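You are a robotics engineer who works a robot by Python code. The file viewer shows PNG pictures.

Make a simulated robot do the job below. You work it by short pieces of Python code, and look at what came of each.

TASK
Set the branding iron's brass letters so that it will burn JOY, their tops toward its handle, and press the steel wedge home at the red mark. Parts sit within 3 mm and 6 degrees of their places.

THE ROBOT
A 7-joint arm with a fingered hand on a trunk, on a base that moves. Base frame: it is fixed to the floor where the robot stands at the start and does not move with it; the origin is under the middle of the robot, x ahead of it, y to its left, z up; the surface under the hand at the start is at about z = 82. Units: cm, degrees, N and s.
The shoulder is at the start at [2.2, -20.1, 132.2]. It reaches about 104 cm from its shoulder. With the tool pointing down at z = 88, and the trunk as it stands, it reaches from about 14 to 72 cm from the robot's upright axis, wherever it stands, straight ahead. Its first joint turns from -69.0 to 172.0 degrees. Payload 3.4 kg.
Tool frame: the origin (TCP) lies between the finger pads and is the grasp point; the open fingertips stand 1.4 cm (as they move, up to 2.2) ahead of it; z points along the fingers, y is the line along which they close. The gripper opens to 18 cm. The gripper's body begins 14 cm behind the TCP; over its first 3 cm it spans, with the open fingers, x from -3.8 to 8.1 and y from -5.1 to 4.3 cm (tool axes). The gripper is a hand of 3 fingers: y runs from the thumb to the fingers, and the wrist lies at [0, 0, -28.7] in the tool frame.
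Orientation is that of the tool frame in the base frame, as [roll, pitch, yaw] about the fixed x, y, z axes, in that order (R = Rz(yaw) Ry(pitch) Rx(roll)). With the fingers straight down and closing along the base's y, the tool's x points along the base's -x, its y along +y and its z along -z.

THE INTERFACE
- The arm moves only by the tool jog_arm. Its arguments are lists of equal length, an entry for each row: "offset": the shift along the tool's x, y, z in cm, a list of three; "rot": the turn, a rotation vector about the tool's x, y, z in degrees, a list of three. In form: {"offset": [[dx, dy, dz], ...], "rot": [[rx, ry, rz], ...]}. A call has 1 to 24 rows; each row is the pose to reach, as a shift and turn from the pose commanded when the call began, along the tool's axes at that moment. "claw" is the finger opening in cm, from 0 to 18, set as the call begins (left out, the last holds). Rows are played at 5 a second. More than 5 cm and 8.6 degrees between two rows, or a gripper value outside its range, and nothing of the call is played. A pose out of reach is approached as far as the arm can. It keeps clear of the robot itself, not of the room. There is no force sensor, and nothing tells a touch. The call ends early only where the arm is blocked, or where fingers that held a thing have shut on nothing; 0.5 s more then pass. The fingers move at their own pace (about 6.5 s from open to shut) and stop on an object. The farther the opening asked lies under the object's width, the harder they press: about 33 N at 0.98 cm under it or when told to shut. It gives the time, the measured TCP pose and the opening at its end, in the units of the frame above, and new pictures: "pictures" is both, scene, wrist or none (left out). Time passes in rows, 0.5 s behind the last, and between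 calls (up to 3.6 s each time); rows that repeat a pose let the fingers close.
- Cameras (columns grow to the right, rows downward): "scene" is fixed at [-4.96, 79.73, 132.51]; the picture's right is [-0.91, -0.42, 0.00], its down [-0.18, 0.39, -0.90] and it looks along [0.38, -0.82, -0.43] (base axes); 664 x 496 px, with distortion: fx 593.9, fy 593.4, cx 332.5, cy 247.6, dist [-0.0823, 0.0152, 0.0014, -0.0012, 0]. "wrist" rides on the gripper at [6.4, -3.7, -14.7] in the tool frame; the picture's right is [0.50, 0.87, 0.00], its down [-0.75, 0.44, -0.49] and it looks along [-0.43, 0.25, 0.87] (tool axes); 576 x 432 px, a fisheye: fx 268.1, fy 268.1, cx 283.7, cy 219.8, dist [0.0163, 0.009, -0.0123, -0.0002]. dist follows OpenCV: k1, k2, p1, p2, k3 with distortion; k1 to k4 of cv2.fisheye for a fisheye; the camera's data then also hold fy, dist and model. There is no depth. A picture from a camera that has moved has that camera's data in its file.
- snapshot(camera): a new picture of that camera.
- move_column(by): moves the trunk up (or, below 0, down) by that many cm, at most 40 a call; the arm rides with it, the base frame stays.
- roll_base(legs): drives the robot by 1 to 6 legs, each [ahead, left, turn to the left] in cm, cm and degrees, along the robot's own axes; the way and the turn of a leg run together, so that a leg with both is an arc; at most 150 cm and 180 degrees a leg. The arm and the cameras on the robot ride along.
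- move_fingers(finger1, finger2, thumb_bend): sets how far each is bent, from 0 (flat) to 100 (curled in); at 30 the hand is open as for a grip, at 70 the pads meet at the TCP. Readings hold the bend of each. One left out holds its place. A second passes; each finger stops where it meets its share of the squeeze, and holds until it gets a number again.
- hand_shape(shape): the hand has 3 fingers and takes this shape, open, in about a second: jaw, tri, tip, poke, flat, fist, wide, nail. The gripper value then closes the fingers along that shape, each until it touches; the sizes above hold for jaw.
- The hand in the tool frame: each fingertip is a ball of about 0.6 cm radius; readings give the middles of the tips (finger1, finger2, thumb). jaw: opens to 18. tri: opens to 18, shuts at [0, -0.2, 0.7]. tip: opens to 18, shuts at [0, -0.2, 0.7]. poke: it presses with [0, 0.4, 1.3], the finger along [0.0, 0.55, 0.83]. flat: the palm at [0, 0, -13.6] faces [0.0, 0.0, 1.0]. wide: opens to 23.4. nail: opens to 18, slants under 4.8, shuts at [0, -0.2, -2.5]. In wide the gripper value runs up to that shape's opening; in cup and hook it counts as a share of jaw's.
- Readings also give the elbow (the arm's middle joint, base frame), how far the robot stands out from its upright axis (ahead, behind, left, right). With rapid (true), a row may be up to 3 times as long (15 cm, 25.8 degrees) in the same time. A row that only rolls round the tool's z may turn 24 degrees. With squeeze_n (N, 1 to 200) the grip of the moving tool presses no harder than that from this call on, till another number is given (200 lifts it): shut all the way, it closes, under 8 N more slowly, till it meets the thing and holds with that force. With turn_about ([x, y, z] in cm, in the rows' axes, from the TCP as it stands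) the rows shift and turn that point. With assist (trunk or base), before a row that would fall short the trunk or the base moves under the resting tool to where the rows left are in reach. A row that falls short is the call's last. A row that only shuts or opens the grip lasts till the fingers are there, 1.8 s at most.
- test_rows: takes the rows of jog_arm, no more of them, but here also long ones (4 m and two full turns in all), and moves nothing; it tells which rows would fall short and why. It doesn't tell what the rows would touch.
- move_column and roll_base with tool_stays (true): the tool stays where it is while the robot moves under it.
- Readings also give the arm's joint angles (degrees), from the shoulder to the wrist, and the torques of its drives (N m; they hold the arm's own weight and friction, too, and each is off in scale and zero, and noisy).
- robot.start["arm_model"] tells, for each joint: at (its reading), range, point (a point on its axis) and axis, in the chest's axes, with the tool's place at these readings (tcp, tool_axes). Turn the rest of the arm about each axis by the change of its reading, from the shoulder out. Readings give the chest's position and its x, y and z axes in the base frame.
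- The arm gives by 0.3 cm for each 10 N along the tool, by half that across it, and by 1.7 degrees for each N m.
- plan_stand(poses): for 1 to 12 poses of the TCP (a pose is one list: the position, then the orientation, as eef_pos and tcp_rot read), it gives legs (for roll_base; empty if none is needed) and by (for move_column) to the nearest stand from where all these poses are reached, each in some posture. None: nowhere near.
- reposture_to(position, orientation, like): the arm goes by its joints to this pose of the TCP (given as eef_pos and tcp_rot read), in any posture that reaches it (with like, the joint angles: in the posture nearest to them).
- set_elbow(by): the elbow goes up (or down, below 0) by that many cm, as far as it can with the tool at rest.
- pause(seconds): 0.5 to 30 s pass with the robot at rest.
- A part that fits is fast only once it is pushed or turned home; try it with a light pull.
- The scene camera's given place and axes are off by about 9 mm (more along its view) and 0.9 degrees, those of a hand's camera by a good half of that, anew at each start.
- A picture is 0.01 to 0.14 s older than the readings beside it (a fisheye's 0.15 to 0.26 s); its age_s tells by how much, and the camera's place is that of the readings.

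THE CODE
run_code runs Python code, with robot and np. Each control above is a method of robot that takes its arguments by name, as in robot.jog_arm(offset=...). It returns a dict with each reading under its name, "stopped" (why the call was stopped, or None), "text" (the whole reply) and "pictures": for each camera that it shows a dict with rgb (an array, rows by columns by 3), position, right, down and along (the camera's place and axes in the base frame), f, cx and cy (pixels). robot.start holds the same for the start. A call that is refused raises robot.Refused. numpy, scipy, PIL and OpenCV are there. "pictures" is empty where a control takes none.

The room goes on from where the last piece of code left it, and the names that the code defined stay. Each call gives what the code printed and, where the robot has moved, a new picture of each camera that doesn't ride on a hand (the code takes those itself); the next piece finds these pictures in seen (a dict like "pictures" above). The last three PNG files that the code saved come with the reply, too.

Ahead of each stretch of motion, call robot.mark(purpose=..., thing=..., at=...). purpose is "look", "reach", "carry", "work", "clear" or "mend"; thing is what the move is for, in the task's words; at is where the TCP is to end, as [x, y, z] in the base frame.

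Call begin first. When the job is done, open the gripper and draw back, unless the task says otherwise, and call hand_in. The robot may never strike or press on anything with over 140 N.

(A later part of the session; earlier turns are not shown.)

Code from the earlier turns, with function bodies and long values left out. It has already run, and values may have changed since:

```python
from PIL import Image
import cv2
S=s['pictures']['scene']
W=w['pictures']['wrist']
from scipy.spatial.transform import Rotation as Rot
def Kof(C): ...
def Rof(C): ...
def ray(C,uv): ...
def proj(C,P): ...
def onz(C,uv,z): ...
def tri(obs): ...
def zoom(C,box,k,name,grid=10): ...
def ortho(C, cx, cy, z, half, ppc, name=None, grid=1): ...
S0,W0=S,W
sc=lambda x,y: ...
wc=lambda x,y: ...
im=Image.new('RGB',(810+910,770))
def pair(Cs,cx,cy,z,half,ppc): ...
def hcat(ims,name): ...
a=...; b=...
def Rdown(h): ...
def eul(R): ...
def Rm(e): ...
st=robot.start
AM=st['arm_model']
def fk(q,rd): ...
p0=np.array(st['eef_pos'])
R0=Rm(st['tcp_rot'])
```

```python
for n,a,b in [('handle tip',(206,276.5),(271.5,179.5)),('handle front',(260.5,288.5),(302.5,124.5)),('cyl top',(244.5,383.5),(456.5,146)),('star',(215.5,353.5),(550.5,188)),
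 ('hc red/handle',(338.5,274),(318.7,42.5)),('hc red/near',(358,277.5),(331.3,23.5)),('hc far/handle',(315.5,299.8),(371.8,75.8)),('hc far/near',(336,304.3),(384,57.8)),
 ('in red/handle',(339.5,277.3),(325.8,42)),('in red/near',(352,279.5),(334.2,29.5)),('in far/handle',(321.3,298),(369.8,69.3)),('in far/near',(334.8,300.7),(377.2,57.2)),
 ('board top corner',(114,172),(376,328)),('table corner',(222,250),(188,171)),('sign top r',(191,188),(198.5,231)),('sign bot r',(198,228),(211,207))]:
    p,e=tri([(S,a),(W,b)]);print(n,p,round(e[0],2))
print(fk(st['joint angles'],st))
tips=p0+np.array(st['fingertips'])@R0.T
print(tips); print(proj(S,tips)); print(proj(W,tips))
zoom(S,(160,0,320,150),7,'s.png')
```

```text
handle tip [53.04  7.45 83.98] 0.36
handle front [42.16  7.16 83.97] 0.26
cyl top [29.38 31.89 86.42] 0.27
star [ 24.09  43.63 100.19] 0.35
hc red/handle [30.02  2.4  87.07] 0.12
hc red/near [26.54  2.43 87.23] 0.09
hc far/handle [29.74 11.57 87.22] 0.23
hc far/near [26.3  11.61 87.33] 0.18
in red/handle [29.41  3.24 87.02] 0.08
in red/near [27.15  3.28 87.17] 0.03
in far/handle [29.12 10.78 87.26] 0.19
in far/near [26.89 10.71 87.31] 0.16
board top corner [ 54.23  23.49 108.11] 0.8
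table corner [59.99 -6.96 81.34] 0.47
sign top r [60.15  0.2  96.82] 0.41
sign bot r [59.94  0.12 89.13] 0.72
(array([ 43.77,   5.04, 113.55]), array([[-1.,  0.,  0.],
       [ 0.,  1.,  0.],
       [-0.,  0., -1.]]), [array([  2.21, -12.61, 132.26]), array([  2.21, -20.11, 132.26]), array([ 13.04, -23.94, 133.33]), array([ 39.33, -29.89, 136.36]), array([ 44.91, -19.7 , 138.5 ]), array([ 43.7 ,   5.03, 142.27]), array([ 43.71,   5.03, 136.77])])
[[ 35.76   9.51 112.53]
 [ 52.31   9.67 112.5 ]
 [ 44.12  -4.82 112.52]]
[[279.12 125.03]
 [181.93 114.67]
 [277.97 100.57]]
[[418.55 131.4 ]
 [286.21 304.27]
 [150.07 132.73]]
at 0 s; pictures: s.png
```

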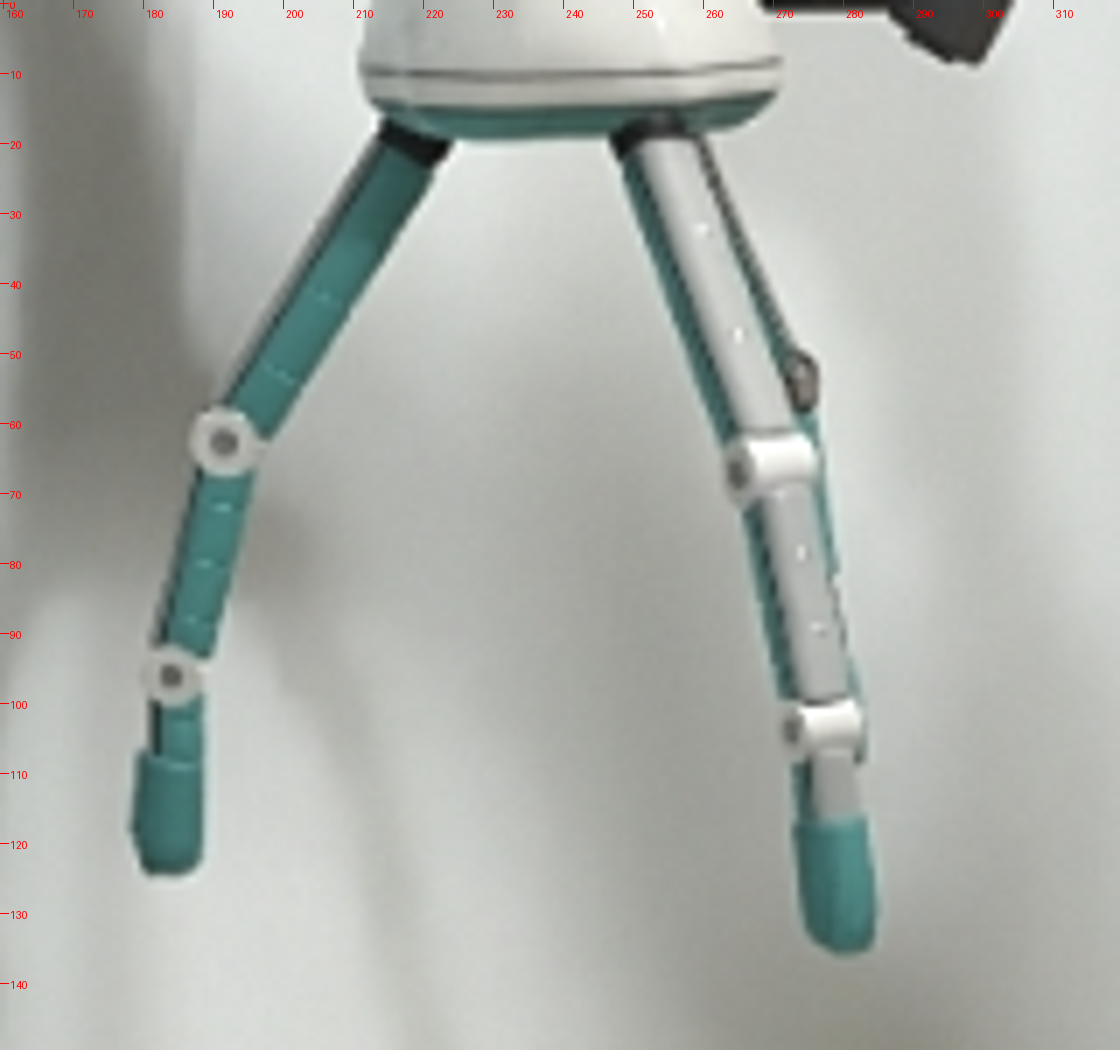

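```python
from scipy.optimize import least_squares
lo=np.array([r[0] for r in AM['range']]);hi=np.array([r[1] for r in AM['range']])
def ik(p,R,q0,ez,dz=0,rd=None):
    rd=rd or st
    def f(q):
        P,Q,pts=fk(q,rd)
        return np.r_[P+[0,0,dz]-p,30*Rot.from_matrix(Q@R.T).as_rotvec(),0.3*(pts[3][2]-ez)]
    r=least_squares(f,q0); return r.x,r.cost
for nm,p,h in [('slot',(28.2,4,89),90),('Y',(24.3,33.3,84.5),135),('O',(52.6,10.3,84.5),90),('W',(50,-1.5,84),90)]:
  for dz in (0,-12,10) if nm=='slot' else (0,):
    q=np.array(st['joint angles'])
    for ez in (150,140,132,124,116,108):
        q,c=ik(np.array(p),Rdown(h),q,ez,dz)
        print(nm,dz,ez,np.round(q).astype(int),round(c,2),fk(q,st)[2][3].round())
```

```text
slot 0 150 [ 123  -13 -145  118  -74   23  193] 0.0 [ 35. -10. 150.]
slot 0 140 [ 105    5 -128  117  -93   51  198] 0.0 [ 40. -21. 140.]
slot 0 132 [  92   14 -115  118 -101   67  196] 0.0 [ 40. -26. 132.]
slot 0 124 [  79   19 -102  118 -107   81  192] 0.0 [ 39. -30. 124.]
slot 0 116 [  64   21  -88  118 -115   95  186] 0.0 [ 36. -31. 116.]
slot 0 108 [  48   20  -72  120 -125  109  177] 0.0 [ 30. -30. 108.]
slot -12 150 [ 121   10 -122  123  -75   54  189] 0.0 [ 36. -24. 150.]
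slot -12 140 [ 104   17 -106  122  -86   73  193] 0.0 [ 39. -28. 140.]
slot -12 132 [ 90  19 -94 122 -92  87 193] 0.0 [ 40. -30. 132.]
slot -12 124 [ 77  19 -82 122 -99 100 192] 0.0 [ 39. -30. 124.]
slot -12 116 [  63   16  -69  123 -107  114  188] 0.0 [ 36. -28. 116.]
slot -12 108 [  49   10  -55  124 -118  130  180] 0.0 [ 32. -24. 108.]
slot 10 150 [ 117  -31 -167  118  -13   -6  137] 1.81 [ 33.   0. 144.]
slot 10 140 [ 107  -16 -149  108  -92   25  207] 0.0 [ 38.  -8. 140.]
slot 10 132 [  93    2 -134  109 -103   48  201] 0.0 [ 41. -19. 132.]
slot 10 124 [  80   13 -119  109 -112   65  194] 0.0 [ 40. -26. 124.]
slot 10 116 [  66   19 -103  110 -120   79  186] 0.0 [ 36. -30. 116.]
slot 10 108 [  49   22  -85  111 -130   93  176] 0.0 [ 30. -32. 108.]
Y 0 150 [ 141  -61 -146   88   27   27   86] 1.84 [ 15.  14. 144.]
Y 0 140 [ 179  -75 -129   92   68   39   61] 0.0 [  4.  18. 140.]
Y 0 132 [261 -77 -68  93  89  58  56] 0.0 [ -4.  18. 132.]
Y 0 124 [302 -69 -43  93 102  73  57] 0.0 [ -7.  17. 124.]
Y 0 116 [324 -59 -38  92 115  88  62] 0.0 [ -7.  14. 116.]
Y 0 108 [342 -47 -40  90 132 102  72] 0.0 [ -3.   9. 108.]
O 0 150 [ 116  -31 -179   86   26   28   96] 2.18 [ 33.  -0. 143.]
O 0 140 [ 107  -15 -160   73  -26   37  131] 0.0 [ 38.  -9. 140.]
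O 0 132 [  93    0 -128   67  -70   56  150] 0.0 [ 41. -18. 132.]
O 0 124 [  79    6 -103   67  -95   73  152] 0.0 [ 40. -21. 124.]
O 0 116 [  65    7  -78   68 -117   88  148] 0.0 [ 37. -22. 116.]
O 0 108 [  48    2  -50   71 -143  103  137] 0.0 [ 32. -19. 108.]
W 0 150 [ 119  -22 -180  104   39   16   71] 0.65 [ 35.  -6. 146.]
W 0 140 [ 106    6 -150   86  -57   37  145] 0.0 [ 40. -22. 140.]
W 0 132 [  93   18 -125   84  -83   57  153] 0.0 [ 40. -30. 132.]
W 0 124 [  78   24 -102   84 -100   72  153] 0.0 [ 38. -33. 124.]
W 0 116 [  63   25  -79   85 -115   87  148] 0.0 [ 35. -34. 116.]
W 0 108 [  47   20  -54   87 -132  101  139] 0.0 [ 30. -31. 108.]
at 0 s; pictures: none, as the robot has not moved
```

```python
from scipy.spatial.transform import Slerp
from scipy.interpolate import PchipInterpolator
cmd={'p':p0.copy(),'R':R0.copy(),'h':90.1}
LOG=[dict(name='start',W=W0,S=S0,r=st)]
last=st
def path(wps,v=3.0,w=7.0,nmin=2):
    # wps: (x,y,z,heading); smooth, eased
    P=np.array([np.r_[cmd['p'],cmd['h']]]+[list(x) for x in wps],float)
    d=np.diff(P,axis=0); seg=np.maximum(np.linalg.norm(d[:,:3],axis=1)/v,np.abs(d[:,3])/w)+1e-6
    s=np.r_[0,np.cumsum(seg)]; f=PchipInterpolator(s,P)
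    n=max(nmin,int(np.ceil(s[-1]))+(2 if s[-1]>2 else 0))
    while True:
        vel=np.ones(n)
        if n>=5: vel[[0,-1]]=.35; vel[[1,-2]]=.75
        Q=f(np.cumsum(vel)/vel.sum()*s[-1]); dd=np.diff(np.r_[P[:1],Q],axis=0)
        if np.linalg.norm(dd[:,:3],axis=1).max()<4.8 and np.abs(dd[:,3]).max()<8.3: return Q
        n+=1
def rows(poses):
    return dict(offset=[[float(x) for x in cmd['R'].T@(p-cmd['p'])] for p,R in poses],
                rot=[[float(x) for x in np.degrees(Rot.from_matrix(cmd['R'].T@R).as_rotvec())] for p,R in poses])
def head(r): y=Rm(r['tcp_rot'])[:,1]; return np.degrees(np.arctan2(y[1],y[0]))%360
def show(r):
    print('t',r['t'],'stopped',r['stopped'],'pos',r['eef_pos'],'rot',r['tcp_rot'],'h %.1f'%head(r),'w',r['grip_width'],'\n bend',r['bend'],'tips',r['fingertips'],'\n q',r['joint angles'],'tq',r['joint torques'],'elbow',r['elbow'])
def play(Q,**kw):
    global last
    for i in range(0,len(Q),24):
        q=Q[i:i+24]; poses=[(x[:3],Rdown(x[3])) for x in q]
        last=r=robot.jog_arm(**rows(poses),**kw); kw={}
        cmd.update(p=poses[-1][0].copy(),R=poses[-1][1],h=q[-1][3])
        if r['stopped'] or np.linalg.norm(np.array(r['eef_pos'])-cmd['p'])>0.6:
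            print('!!',r['text']); break
    show(r); return r
def go(wps,v=3.0,w=7.0,hold=0,**kw):
    Q=path(wps,v,w); Q=np.r_[Q,np.repeat(Q[-1:],hold,0)]
    return play(Q,**kw)
def test(wps):
    Q=path(wps,4.5,8); Q=Q[np.unique(np.linspace(0,len(Q)-1,min(24,len(Q))).round().astype(int))]
    print(robot.test_rows(**rows([(x[:3],Rdown(x[3])) for x in Q]))['text'])
def snap(name):
    global W,S
    W=robot.snapshot(camera='wrist')['pictures']['wrist']; S=robot.snapshot(camera='scene')['pictures']['scene']
    LOG.append(dict(name=name,W=W,S=S,r=last)); print('LOG',len(LOG)-1)
    Image.fromarray(W['rgb']).resize((1152,864),Image.LANCZOS).save('w.png')
test([(33,16,101,110),(24.6,32.5,92,135),(24.4,33.3,85,135)])
robot.mark(purpose='reach',thing='brass letter Y',at=[24.4,33.3,85])
r=go([(33,16,101,110)],v=1.8,claw=4.5)
snap('A')
```

```text
every row is in reach
fingertips at the last pose, as now bent (base frame): [[15.2, 30.9, 84.4], [26.9, 42.6, 84.4], [31.2, 26.5, 84.4]]
t 4.2 stopped None pos [32.95, 16.01, 101.11] rot [-179.8, -0.1, -160.1] h 109.9 w 4.48 
 bend [60.0, 60.0, 60.0] tips [[2.45, 1.41, 0.64], [-2.5, 1.41, 0.74], [-0.02, -2.9, 0.7]] 
 q [87.2, 2.1, -90.2, 99.9, -93.4, 90.5, 167.9] tq [14.45, -1.47, 6.79, -0.23, 1.18, 0.05, -0.18] elbow [40.62, -18.53, 129.8]
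LOG 1
at 4 s; pictures: scene, w.png
```

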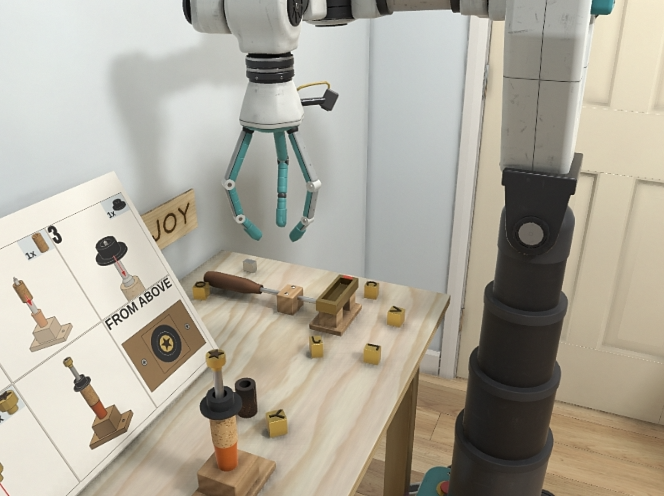

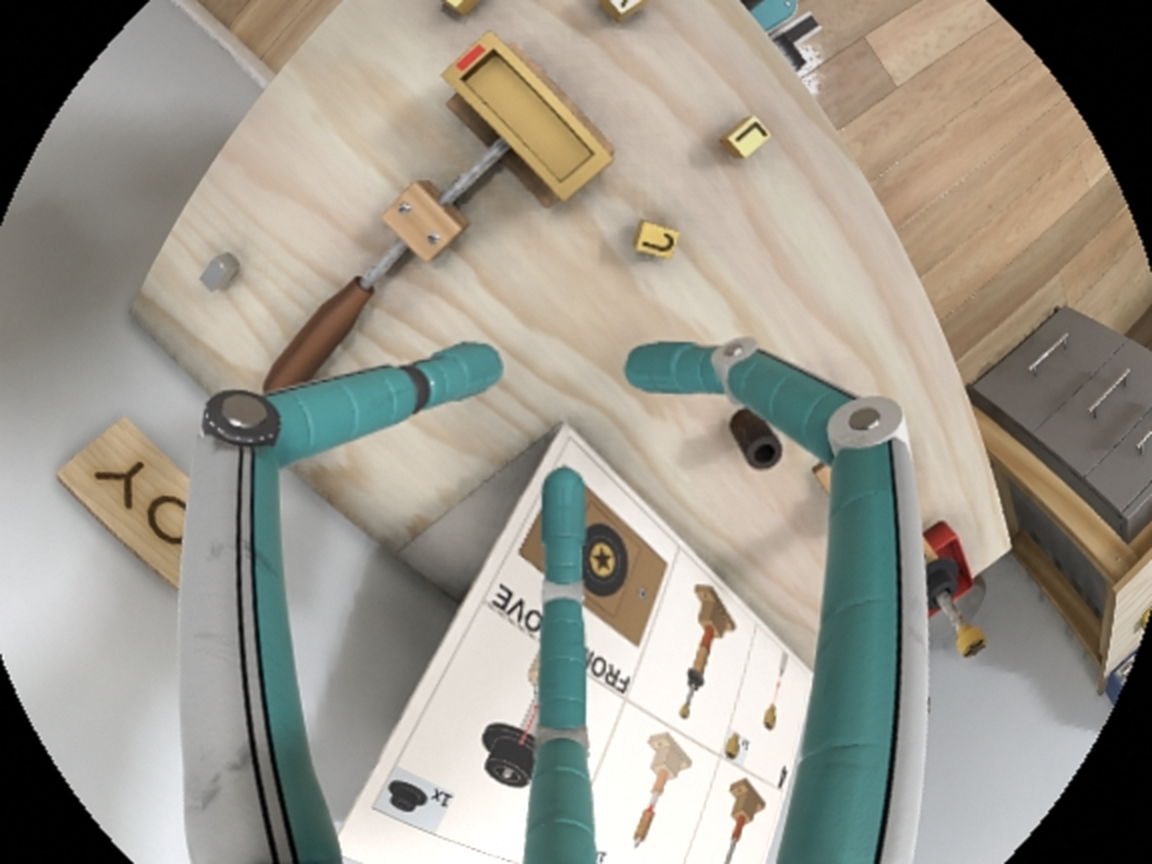

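```python
hcat([ortho(W,28.2,7,87.2,(3,6),80),ortho(W,27.3,17,84.1,3,80)],'o.png')
hcat([zoom(W,(210,5,350,140),7,None),zoom(W,(90,115,130,155),18,None)],'w.png')
zoom(S,(210,110,340,250),7,'s.png')
print(proj(W,np.array(r['eef_pos'])+np.array(r['fingertips'])@Rm(r['tcp_rot']).T))
print(proj(S,np.array(r['eef_pos'])+np.array(r['fingertips'])@Rm(r['tcp_rot']).T))
print({k:v for k,v in W.items() if k!='rgb'}); print(r['text'])
```

```text
[[321.87 180.23]
 [281.7  238.07]
 [240.98 179.65]]
[[293.17 230.42]
 [256.54 229.87]
 [280.21 217.67]]
{'position': array([ 28.16,  10.58, 115.79]), 'right': array([-0.77,  0.64, -0.  ]), 'down': array([0.56, 0.67, 0.49]), 'along': array([ 0.32,  0.37, -0.87]), 'f': 268.1, 'cx': 283.7, 'cy': 219.8, 'fy': 268.1, 'dist': array([ 0.02,  0.01, -0.01, -0.  ]), 'model': 'fisheye', 'age_s': 0.177}
t: 4.2
eef_pos: [32.95, 16.01, 101.11]
tcp_rot: [-179.8, -0.1, -160.1]
grip_width: 4.48
shape: jaw
bend: [60.0, 60.0, 60.0]
fingertips: [[2.45, 1.41, 0.64], [-2.5, 1.41, 0.74], [-0.02, -2.9, 0.7]]
joint angles: [87.2, 2.1, -90.2, 99.9, -93.4, 90.5, 167.9]
joint torques: [14.45, -1.47, 6.79, -0.23, 1.18, 0.05, -0.18]
elbow: [40.62, -18.53, 129.8]
joints allow a turn about the tool's z of: [0.0, -340.0]
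trunk travel left (down, up): [-42.7, 11.5]
robot x, y, heading: [-0.21, -0.09, 0.1]
stands out: [47.9, 25.6, 23.9, 26.7]
chest position: [0.63, -0.24, 132.18]
chest axes: [[0.9999, 0.0, -0.011], [0.0, 1.0, 0.0013], [0.011, -0.0013, 0.9999]]
at 4 s; pictures: o.png, w.png, s.png
```

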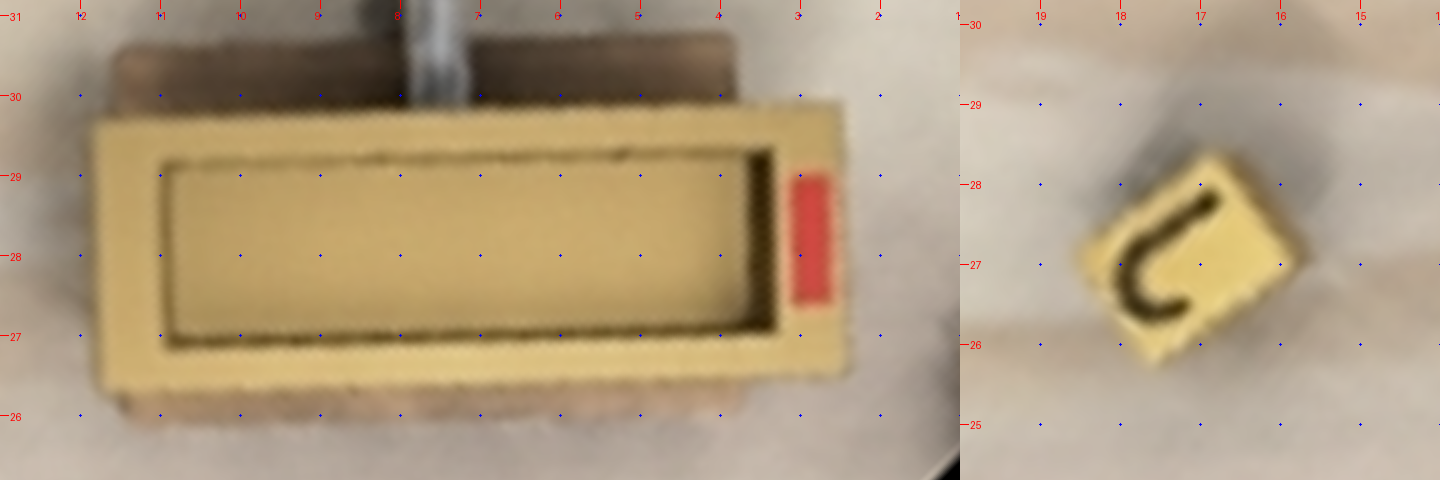

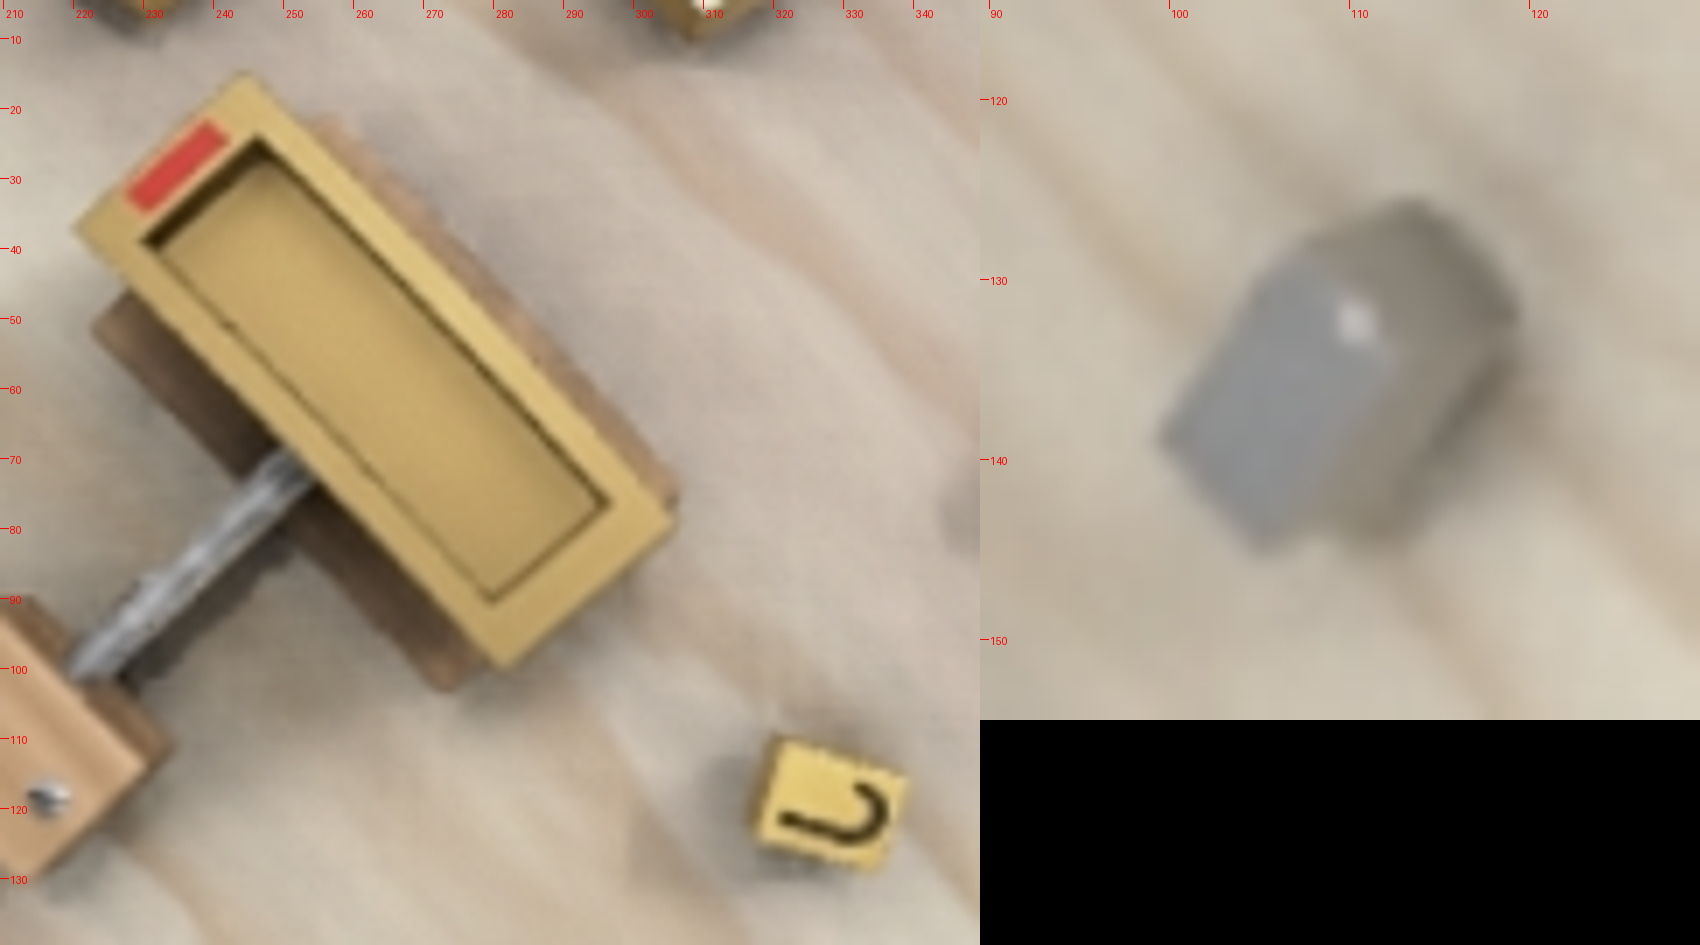

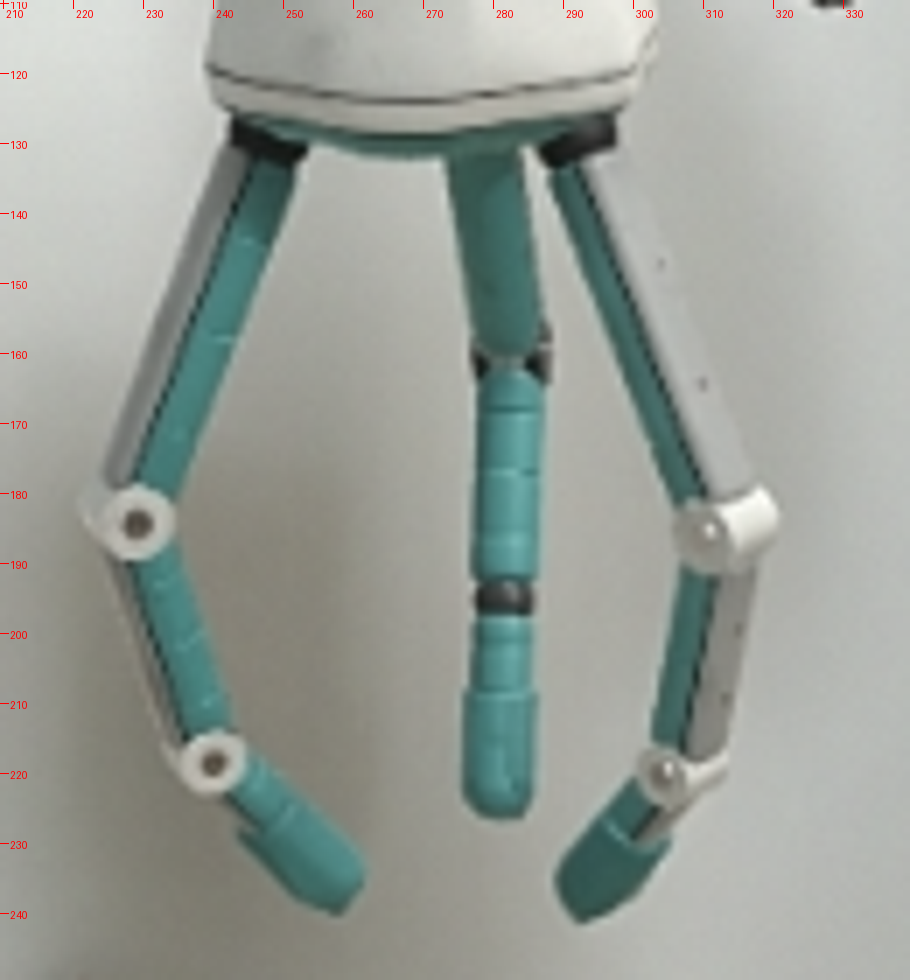

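```python
r=go([(26,29,96,130),(24.3,32.6,90.5,135)],v=2.5,claw=3.7)
snap('aboveY')
ortho(W,25,33,84.2,(7,8),60,'o.png')
```

```text
t 7.6 stopped None pos [24.22, 32.61, 90.53] rot [-179.7, -0.1, -135.2] h 134.8 w 3.6 
 bend [62.0, 62.0, 62.0] tips [[2.14, 1.22, 0.63], [-2.15, 1.16, 0.71], [-0.03, -2.58, 0.68]] 
 q [65.6, -23.5, -89.5, 76.5, -114.8, 95.0, 144.1] tq [11.04, -8.88, 5.91, 2.11, 1.23, 0.11, -0.18] elbow [33.0, -1.89, 117.97]
LOG 2
at 8 s; pictures: scene, w.png, o.png
```

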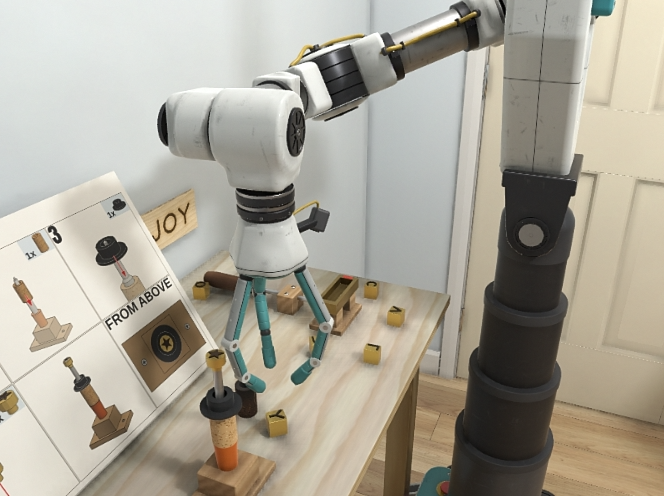

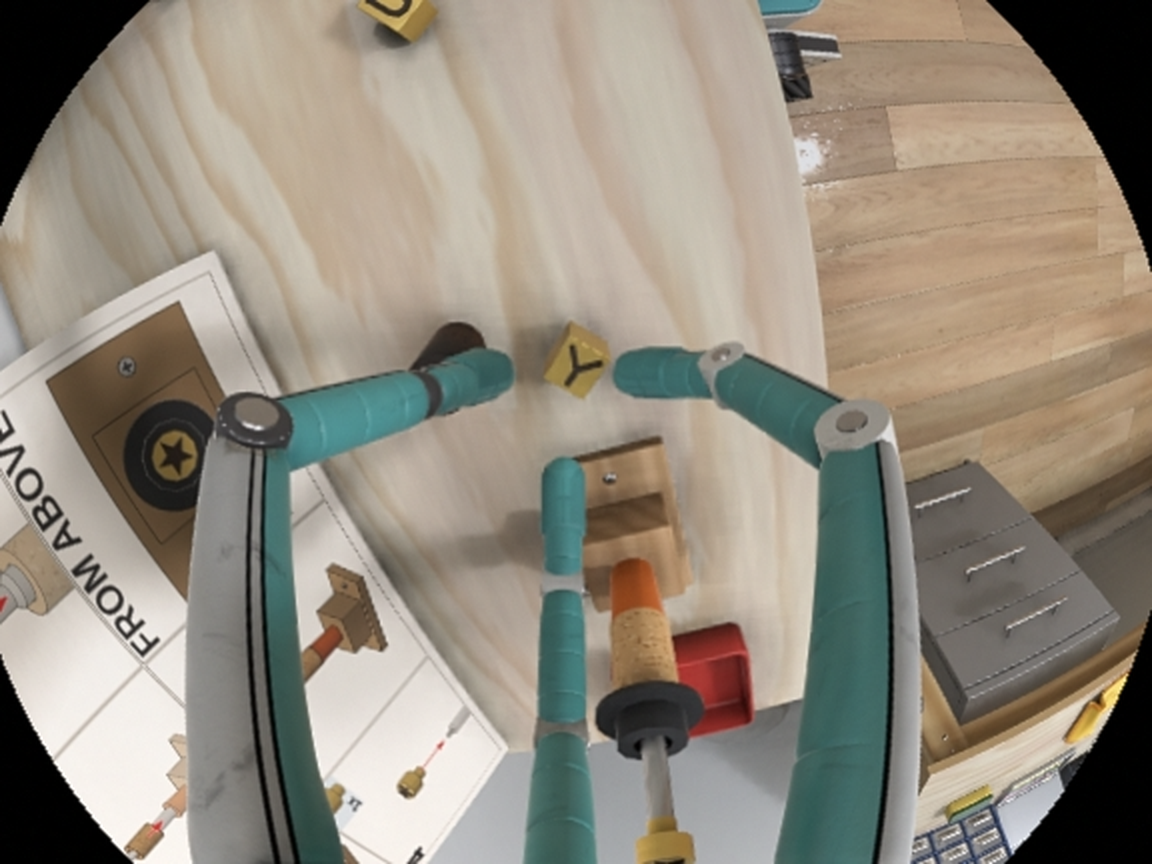

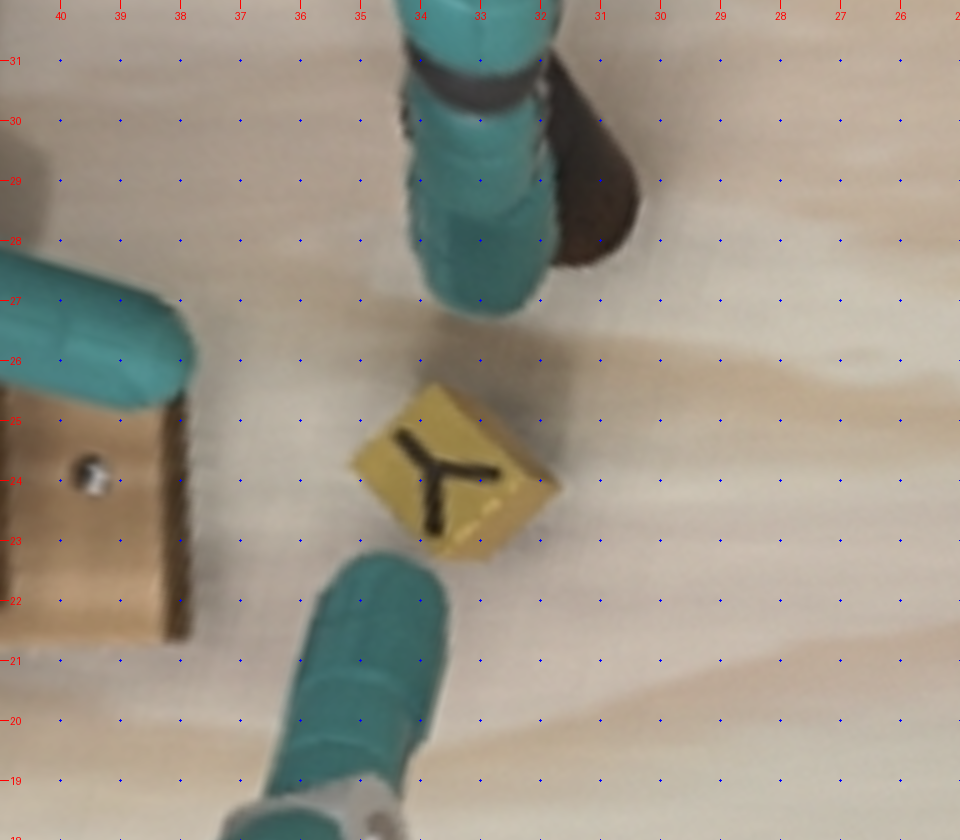

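```python
def planeimg(C,o,eu,ev,nu,nv,ppc):
    U,V=np.meshgrid(np.arange(int(nu*ppc))/ppc,np.arange(int(nv*ppc))/ppc)
    P=o+U[...,None]*eu+V[...,None]*ev
    uv=proj(C,P.reshape(-1,3)).reshape(U.shape+(2,)).astype(np.float32)
    return cv2.remap(C['rgb'],uv[...,0],uv[...,1],cv2.INTER_CUBIC),uv
W1,W2=LOG[1]['W'],LOG[2]['W']
print(tri([(W0,wc(832,408)),(W1,wc(602,558)),(W2,wc(175,457)),(S0,(166,343))]))
print(tri([(W0,wc(771,320)),(W1,wc(564,423)),(W2,wc(215,251))]))
print(tri([(W0,wc(785,598)),(W1,wc(408,797)),(S0,(118,205))]))
print(tri([(W0,(483,145.5)),(W2,wc(610,478))]))
print(tri([(W0,(470,127.5)),(W2,wc(577,367)),(S0,(276.3,414.3))]))
hcat([zoom(W2,(225,150,345,260),8,None),zoom(S,(215,340,325,445),8,None)],'w.png')
hcat([zoom(W1,(220,160,345,260),7,None),zoom(W0,(120,115,170,165),7,None),zoom(W0,(400,115,440,165),7,None),zoom(W0,(265,290,300,340),7,None)],'s.png')
for L in LOG:
    r=L['r'];T=np.array(r['eef_pos'])+np.array(r['fingertips'])@Rm(r['tcp_rot']).T
    print(proj(L['W'],T).ravel(),proj(L['S'],T).ravel())
    print(Rm(r['tcp_rot']).T@(L['W']['position']-r['eef_pos']),(Rm(r['tcp_rot']).T@Rof(L['W'])).round(3).tolist())
```

```text
(array([42.31, 30.9 , 88.11]), [0.3844923154197837, 0.1272892301747962, 0.1149819665766193, 0.561074842362348])
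(array([39.69, 23.57, 82.3 ]), [0.2438840079339213, 0.028570758305621266, 0.26638946571631883])
(array([ 51.94,  25.88, 104.55]), [0.48110703660168047, 0.3823650314646701, 0.7905912222095354])
(array([24.3 , 41.06, 81.89]), [0.09629510311521482, 0.09629510311519038])
(array([24.21, 33.44, 84.63]), [0.4208079504347404, 0.12991072999378767, 0.3384722940572813])
[418.55 131.4  286.21 304.27 150.07 132.73] [279.12 125.03 181.93 114.67 277.97 100.57]
[  6.28  -3.73 -14.74] [[0.498, -0.754, -0.428], [0.867, 0.433, 0.245], [0.001, -0.493, 0.87]]
[321.87 180.23 281.7  238.07 240.98 179.65] [293.17 230.42 256.54 229.87 280.21 217.67]
[  6.38  -3.53 -14.66] [[0.5, -0.753, -0.427], [0.866, 0.436, 0.245], [0.002, -0.493, 0.87]]
[317.94 183.16 282.45 233.21 247.04 182.62] [295.79 377.2  259.08 385.53 269.03 362.43]
[  6.35  -3.65 -14.7 ] [[0.499, -0.754, -0.426], [0.866, 0.435, 0.246], [-0.0, -0.492, 0.87]]
at 8 s; pictures: w.png, s.png
```

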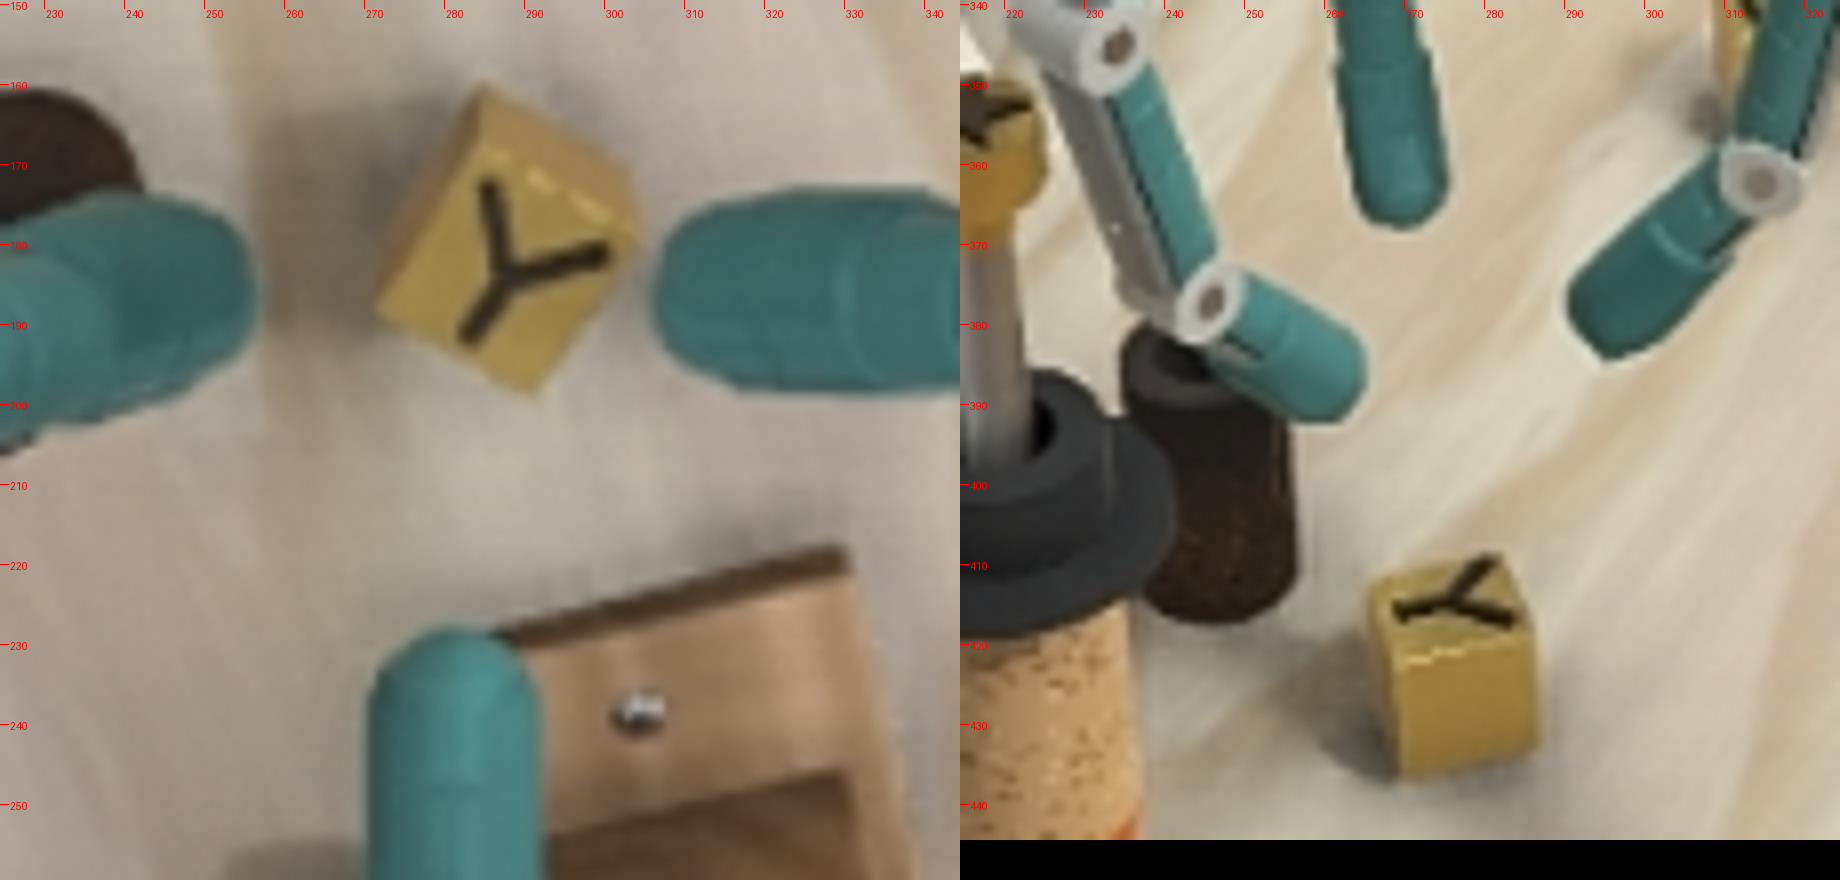

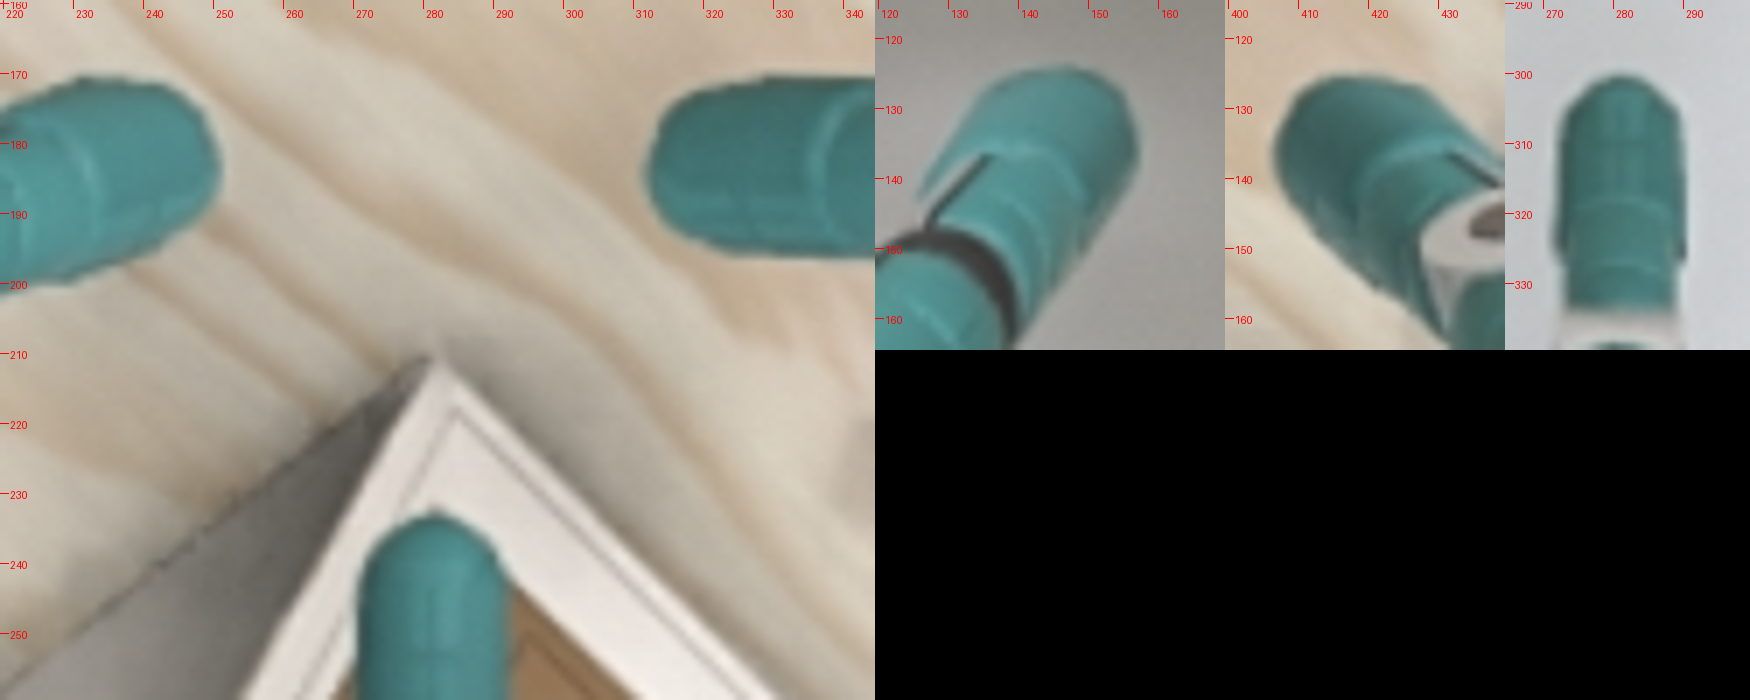

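```python
def handmask(C):
    if C['model']!='fisheye': return np.zeros(C['rgb'].shape[:2],bool)
    a=C['rgb'].astype(int); m=((a[...,1]-a[...,0]>20)&(a[...,2]-a[...,0]>20)).astype(np.uint8)
    m=cv2.dilate(m,np.ones((15,15),np.uint8))
    m[185:,:170]|=cv2.dilate(m,np.ones((1,60),np.uint8))[185:,:170]; m[185:,380:]|=cv2.dilate(m,np.ones((1,25),np.uint8))[185:,380:]
    m|=cv2.dilate((a.sum(2)<12).astype(np.uint8),np.ones((7,7),np.uint8))
    return m>0
def planematch(Cs,o,eu,ev,nu,nv,ppc,half,srch,step,thr=0.8):
    ims=[];uvs=[];ok=[]
    for C in Cs:
        im,uv=planeimg(C,o,eu,ev,nu,nv,ppc); g=im.astype(np.float32)[...,2]*.6+im.astype(np.float32)[...,1]*.4
        g=cv2.GaussianBlur(g,(0,0),1.2)-cv2.GaussianBlur(g,(0,0),8); ims.append(g);uvs.append(uv)
        ok.append(cv2.remap((~handmask(C)).astype(np.uint8),uv[...,0],uv[...,1],cv2.INTER_NEAREST)>0)
    out=[];H,Wd=ims[0].shape;m=half+srch
    for y in range(m,H-m-1,step):
      for x in range(m,Wd-m-1,step):
        vis=[k for k in range(len(Cs)) if ok[k][y-half:y+half+1,x-half:x+half+1].all()]
        if len(vis)<2: continue
        area=lambda k:abs(np.linalg.det(np.array([uvs[k][y,x+1]-uvs[k][y,x],uvs[k][y+1,x]-uvs[k][y,x]])))
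        ref=max([k for k in vis if Cs[k]['model']=='fisheye'],key=area); T=ims[ref][y-half:y+half+1,x-half:x+half+1]
        gy,gx=np.gradient(T); e=np.linalg.eigvalsh([[np.mean(gx*gx),np.mean(gx*gy)],[np.mean(gx*gy),np.mean(gy*gy)]])
        if e[0]<0.12*e[1] or e[0]<0.08: continue
        ob={ref:uvs[ref][y,x].astype(float)}
        for k in vis:
            if k==ref: continue
            Rr=cv2.matchTemplate(ims[k][y-m:y+m+1,x-m:x+m+1],T,cv2.TM_CCOEFF_NORMED); _,mx,_,(j,i)=cv2.minMaxLoc(Rr)
            if mx<thr or min(i,j)==0 or max(i,j)==2*srch: continue
            dj=.5*(Rr[i,j-1]-Rr[i,j+1])/(Rr[i,j-1]-2*mx+Rr[i,j+1]); di=.5*(Rr[i-1,j]-Rr[i+1,j])/(Rr[i-1,j]-2*mx+Rr[i+1,j])
            ob[k]=proj(Cs[k],o+eu*(x+j+dj-srch)/ppc+ev*(y+i+di-srch)/ppc)
        if len(ob)>1: out.append((o+eu*x/ppc+ev*y/ppc,ob))
    return out
ex,ey,ez=np.eye(3)
bv=np.array([51.94-39.69,0,104.55-82.3]);bv/=np.linalg.norm(bv)
Cs=[W0,W1,W2,S0]; keys=[0,1,2,'S']
MB=planematch(Cs,np.array([39.5,22.5,82.3]),ey,bv,45,30,8,12,10,12,0.88)
print(len(MB),sum(len(m[1]) for m in MB))
PTS={}
for i,(p,ob) in enumerate(MB): PTS['b%d'%i]={keys[k]:v for k,v in ob.items()}
PTS.update({
'hc0':{'S':(338.5,274),0:(318.7,42.5),1:(219.7,37)},'hc1':{'S':(358,277.5),0:(331.3,23.5),1:(244.5,14.2)},
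'hc2':{'S':(315.5,299.8),0:(371.8,75.8),1:(281.5,100.3)},'hc3':{'S':(336,304.3),0:(384,57.8),1:(307,78.7)},
'hi0':{'S':(339.5,277.3),0:(325.8,42),1:(229.3,38.8)},'hi1':{'S':(352,279.5),0:(334.2,29.5),1:(246.3,23.7)},
'hi2':{'S':(321.3,298),0:(369.8,69.3),1:(279.8,91)},'hi3':{'S':(334.8,300.7),0:(377.2,57.2),1:(297,76.3)},
'red':{'S':(347.2,276.8),0:(327.4,34.1),1:(234.8,28.2)},
'Jtop':{'S':(311.8,336),0:(396,84.5),1:(321.5,121.3)},'Jhook':{'S':(319.4,339.8),0:(402,79),1:(332.3,117)},
'Yj':{'S':(275.7,414.5),0:(470,126.8),2:(288,184.2)},'Ya':{'S':(281,409.2),0:(467,122.7),2:(285.6,172.5)},'Yb':{'S':(283.3,417),0:(472.7,123.3),2:(299.8,181.2)},'Ys':{'S':(269.3,416),0:(470.3,131.3),2:(283,191.8)},
'Yc1':{'S':(286.7,432.8),2:(302.5,170.5)},
})
TIPS=[(0,0,(416,135.5),(280,130.5)),(0,1,(281.2,308),(183.3,119.7)),(0,2,(147.5,135),None),
(1,0,(321.3,183.7),(294,234.5)),(1,1,(281.5,241.7),(256,233.7)),(1,2,(241,183),(281.2,221)),
(2,0,(316,186.3),(296.3,377.5)),(2,1,(281.3,237),(259,385.5)),(2,2,(246.5,186),(269.3,362))]
Rm0=np.array([[0.5,-0.754,-0.4265],[0.866,0.4353,0.2462],[0,-0.4925,0.8703]]);u,_,vt=np.linalg.svd(Rm0);Rm0=u@vt; pm0=np.array([6.36,-3.67,-14.7])
def setpose(C,p,R):
    D=dict(C);D.update(position=p,right=R[:,0],down=R[:,1],along=R[:,2]);return D
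def toolpose(L):
    Ra=Rm(L['r']['tcp_rot']);pa=np.array(L['r']['eef_pos']);Rb=Rof(L['W'])@Rm0.T;pb=L['W']['position']-Rb@pm0
    return (pa+pb)/2,Rot.from_matrix([Ra,Rb]).mean().as_matrix()
rv=lambda v:Rot.from_rotvec(np.radians(v)).as_matrix()
CAL=dict(m=np.zeros(6),s=np.zeros(6),d={})
def TP(i,d=None):
    p,R=toolpose(LOG[i]); d=CAL['d'].get(i%len(LOG),np.zeros(6)) if d is None else d
    return p+d[:3],rv(d[3:])@R
def WC(i,m=None,d=None):
    m=CAL['m'] if m is None else m; p,R=TP(i,d)
    return setpose(LOG[i]['W'],p+R@(pm0+m[:3]),R@rv(m[3:])@Rm0)
def SC(i,s=None):
    s=CAL['s'] if s is None else s
    return setpose(LOG[i]['S'],S0['position']+s[:3],rv(s[3:])@Rof(S0))
def BA(verbose=True):
    global P3
    names=list(PTS); views=sorted({k for o in PTS.values() for k in o if k!='S'}|{t[0] for t in TIPS})
    ob={k:([i for i,n in enumerate(names) if k in PTS[n]],np.array([PTS[n][k] for n in names if k in PTS[n]],float)) for k in views+['S']}
    def solve(x):
        C={k:WC(k,x[:6],x[12+6*j:18+6*j]) for j,k in enumerate(views)};C['S']=SC(0,x[6:12])
        A=np.zeros((len(names),3,3));b=np.zeros((len(names),3))
        for k,(ix,uv) in ob.items():
            if not ix: continue
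            d=ray(C[k],uv);M=(np.eye(3)-d[:,:,None]*d[:,None,:])*wt[k][:,None,None];A[ix]+=M;b[ix]+=M@C[k]['position']
        return C,np.linalg.solve(A,b[...,None])[...,0]
    x0=np.r_[CAL['m'],CAL['s'],np.zeros(6*len(views))]
    wt={k:np.ones(len(v[0])) for k,v in ob.items()}; C,P=solve(x0)
    wt={k:(C[k]['f']/np.linalg.norm(P[v[0]]-C[k]['position'],axis=1))**2 for k,v in ob.items()}
    def f(x,parts=False):
        C,P=solve(x); e=[(proj(C[k],P[ix])-uv).ravel()/0.4 for k,(ix,uv) in ob.items() if ix]; t=[]
        for i,j,w,s in TIPS:
            n=views.index(i);p,R=TP(i,x[12+6*n:18+6*n]);T=p+R@np.array(LOG[i]['r']['fingertips'][j])
            if w: t.append((proj(C[i],T)-w)/1.0)
            if s: t.append((proj(C['S'],T)-s)/0.8)
        if parts: return np.concatenate(e)*.4,np.concatenate(t)
        return np.concatenate(e+t+[x[:3]/.35,x[3:6]/.4,x[6:9]/.8,x[9:12]/.7,(x[12:].reshape(-1,6)/[.04,.04,.04,.1,.1,.1]).ravel()])
    r=least_squares(f,x0,loss='soft_l1',f_scale=1.5,diff_step=None);x=r.x
    CAL.update(m=x[:6],s=x[6:12],d={k:x[12+6*j:18+6*j] for j,k in enumerate(views)})
    e,t=f(x,True);P3=dict(zip(names,solve(x)[1]))
    print('mount',x[:6],'sd',np.sqrt(np.diag(np.linalg.inv(r.jac.T@r.jac)))[:6],'scene',x[6:12],'rms',e.std().round(2),np.median(abs(e)).round(2),'tips',t.std().round(2))
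    if verbose:
        print(x[12:].reshape(-1,6))
        for n in names:
            if not n[1:].isdigit() or n[0] not in 'bt': print(n,P3[n])
BA()
```

```text
85 205
mount [ 0.09  0.03  0.05  0.18  0.37 -0.25] sd [0.05 0.05 0.05 0.11 0.16 0.15] scene [-0.7   1.58  0.75 -0.43  0.03  0.02] rms 0.5 0.06 tips 0.75
[[-0.02  0.04  0.01 -0.    0.03 -0.04]
 [ 0.02 -0.04 -0.03  0.02  0.03  0.02]
 [-0.    0.    0.02  0.01 -0.05  0.01]]
hc0 [29.74  2.38 87.68]
hc1 [26.33  2.32 87.82]
hc2 [29.45 11.55 87.68]
hc3 [26.03 11.48 87.74]
hi0 [29.16  3.2  87.61]
hi1 [26.89  3.2  87.75]
hi2 [28.9  10.71 87.72]
hi3 [26.64 10.64 87.76]
red [28.02  2.76 87.75]
Jtop [27.58 16.46 84.65]
Jhook [26.21 16.82 84.61]
Yj [23.95 33.4  84.57]
Ya [23.86 32.33 84.61]
Yb [22.95 33.39 84.56]
Ys [24.53 33.96 84.57]
Yc1 [22.57 33.35 82.17]
at 8 s; pictures: none, as the robot has not moved
```

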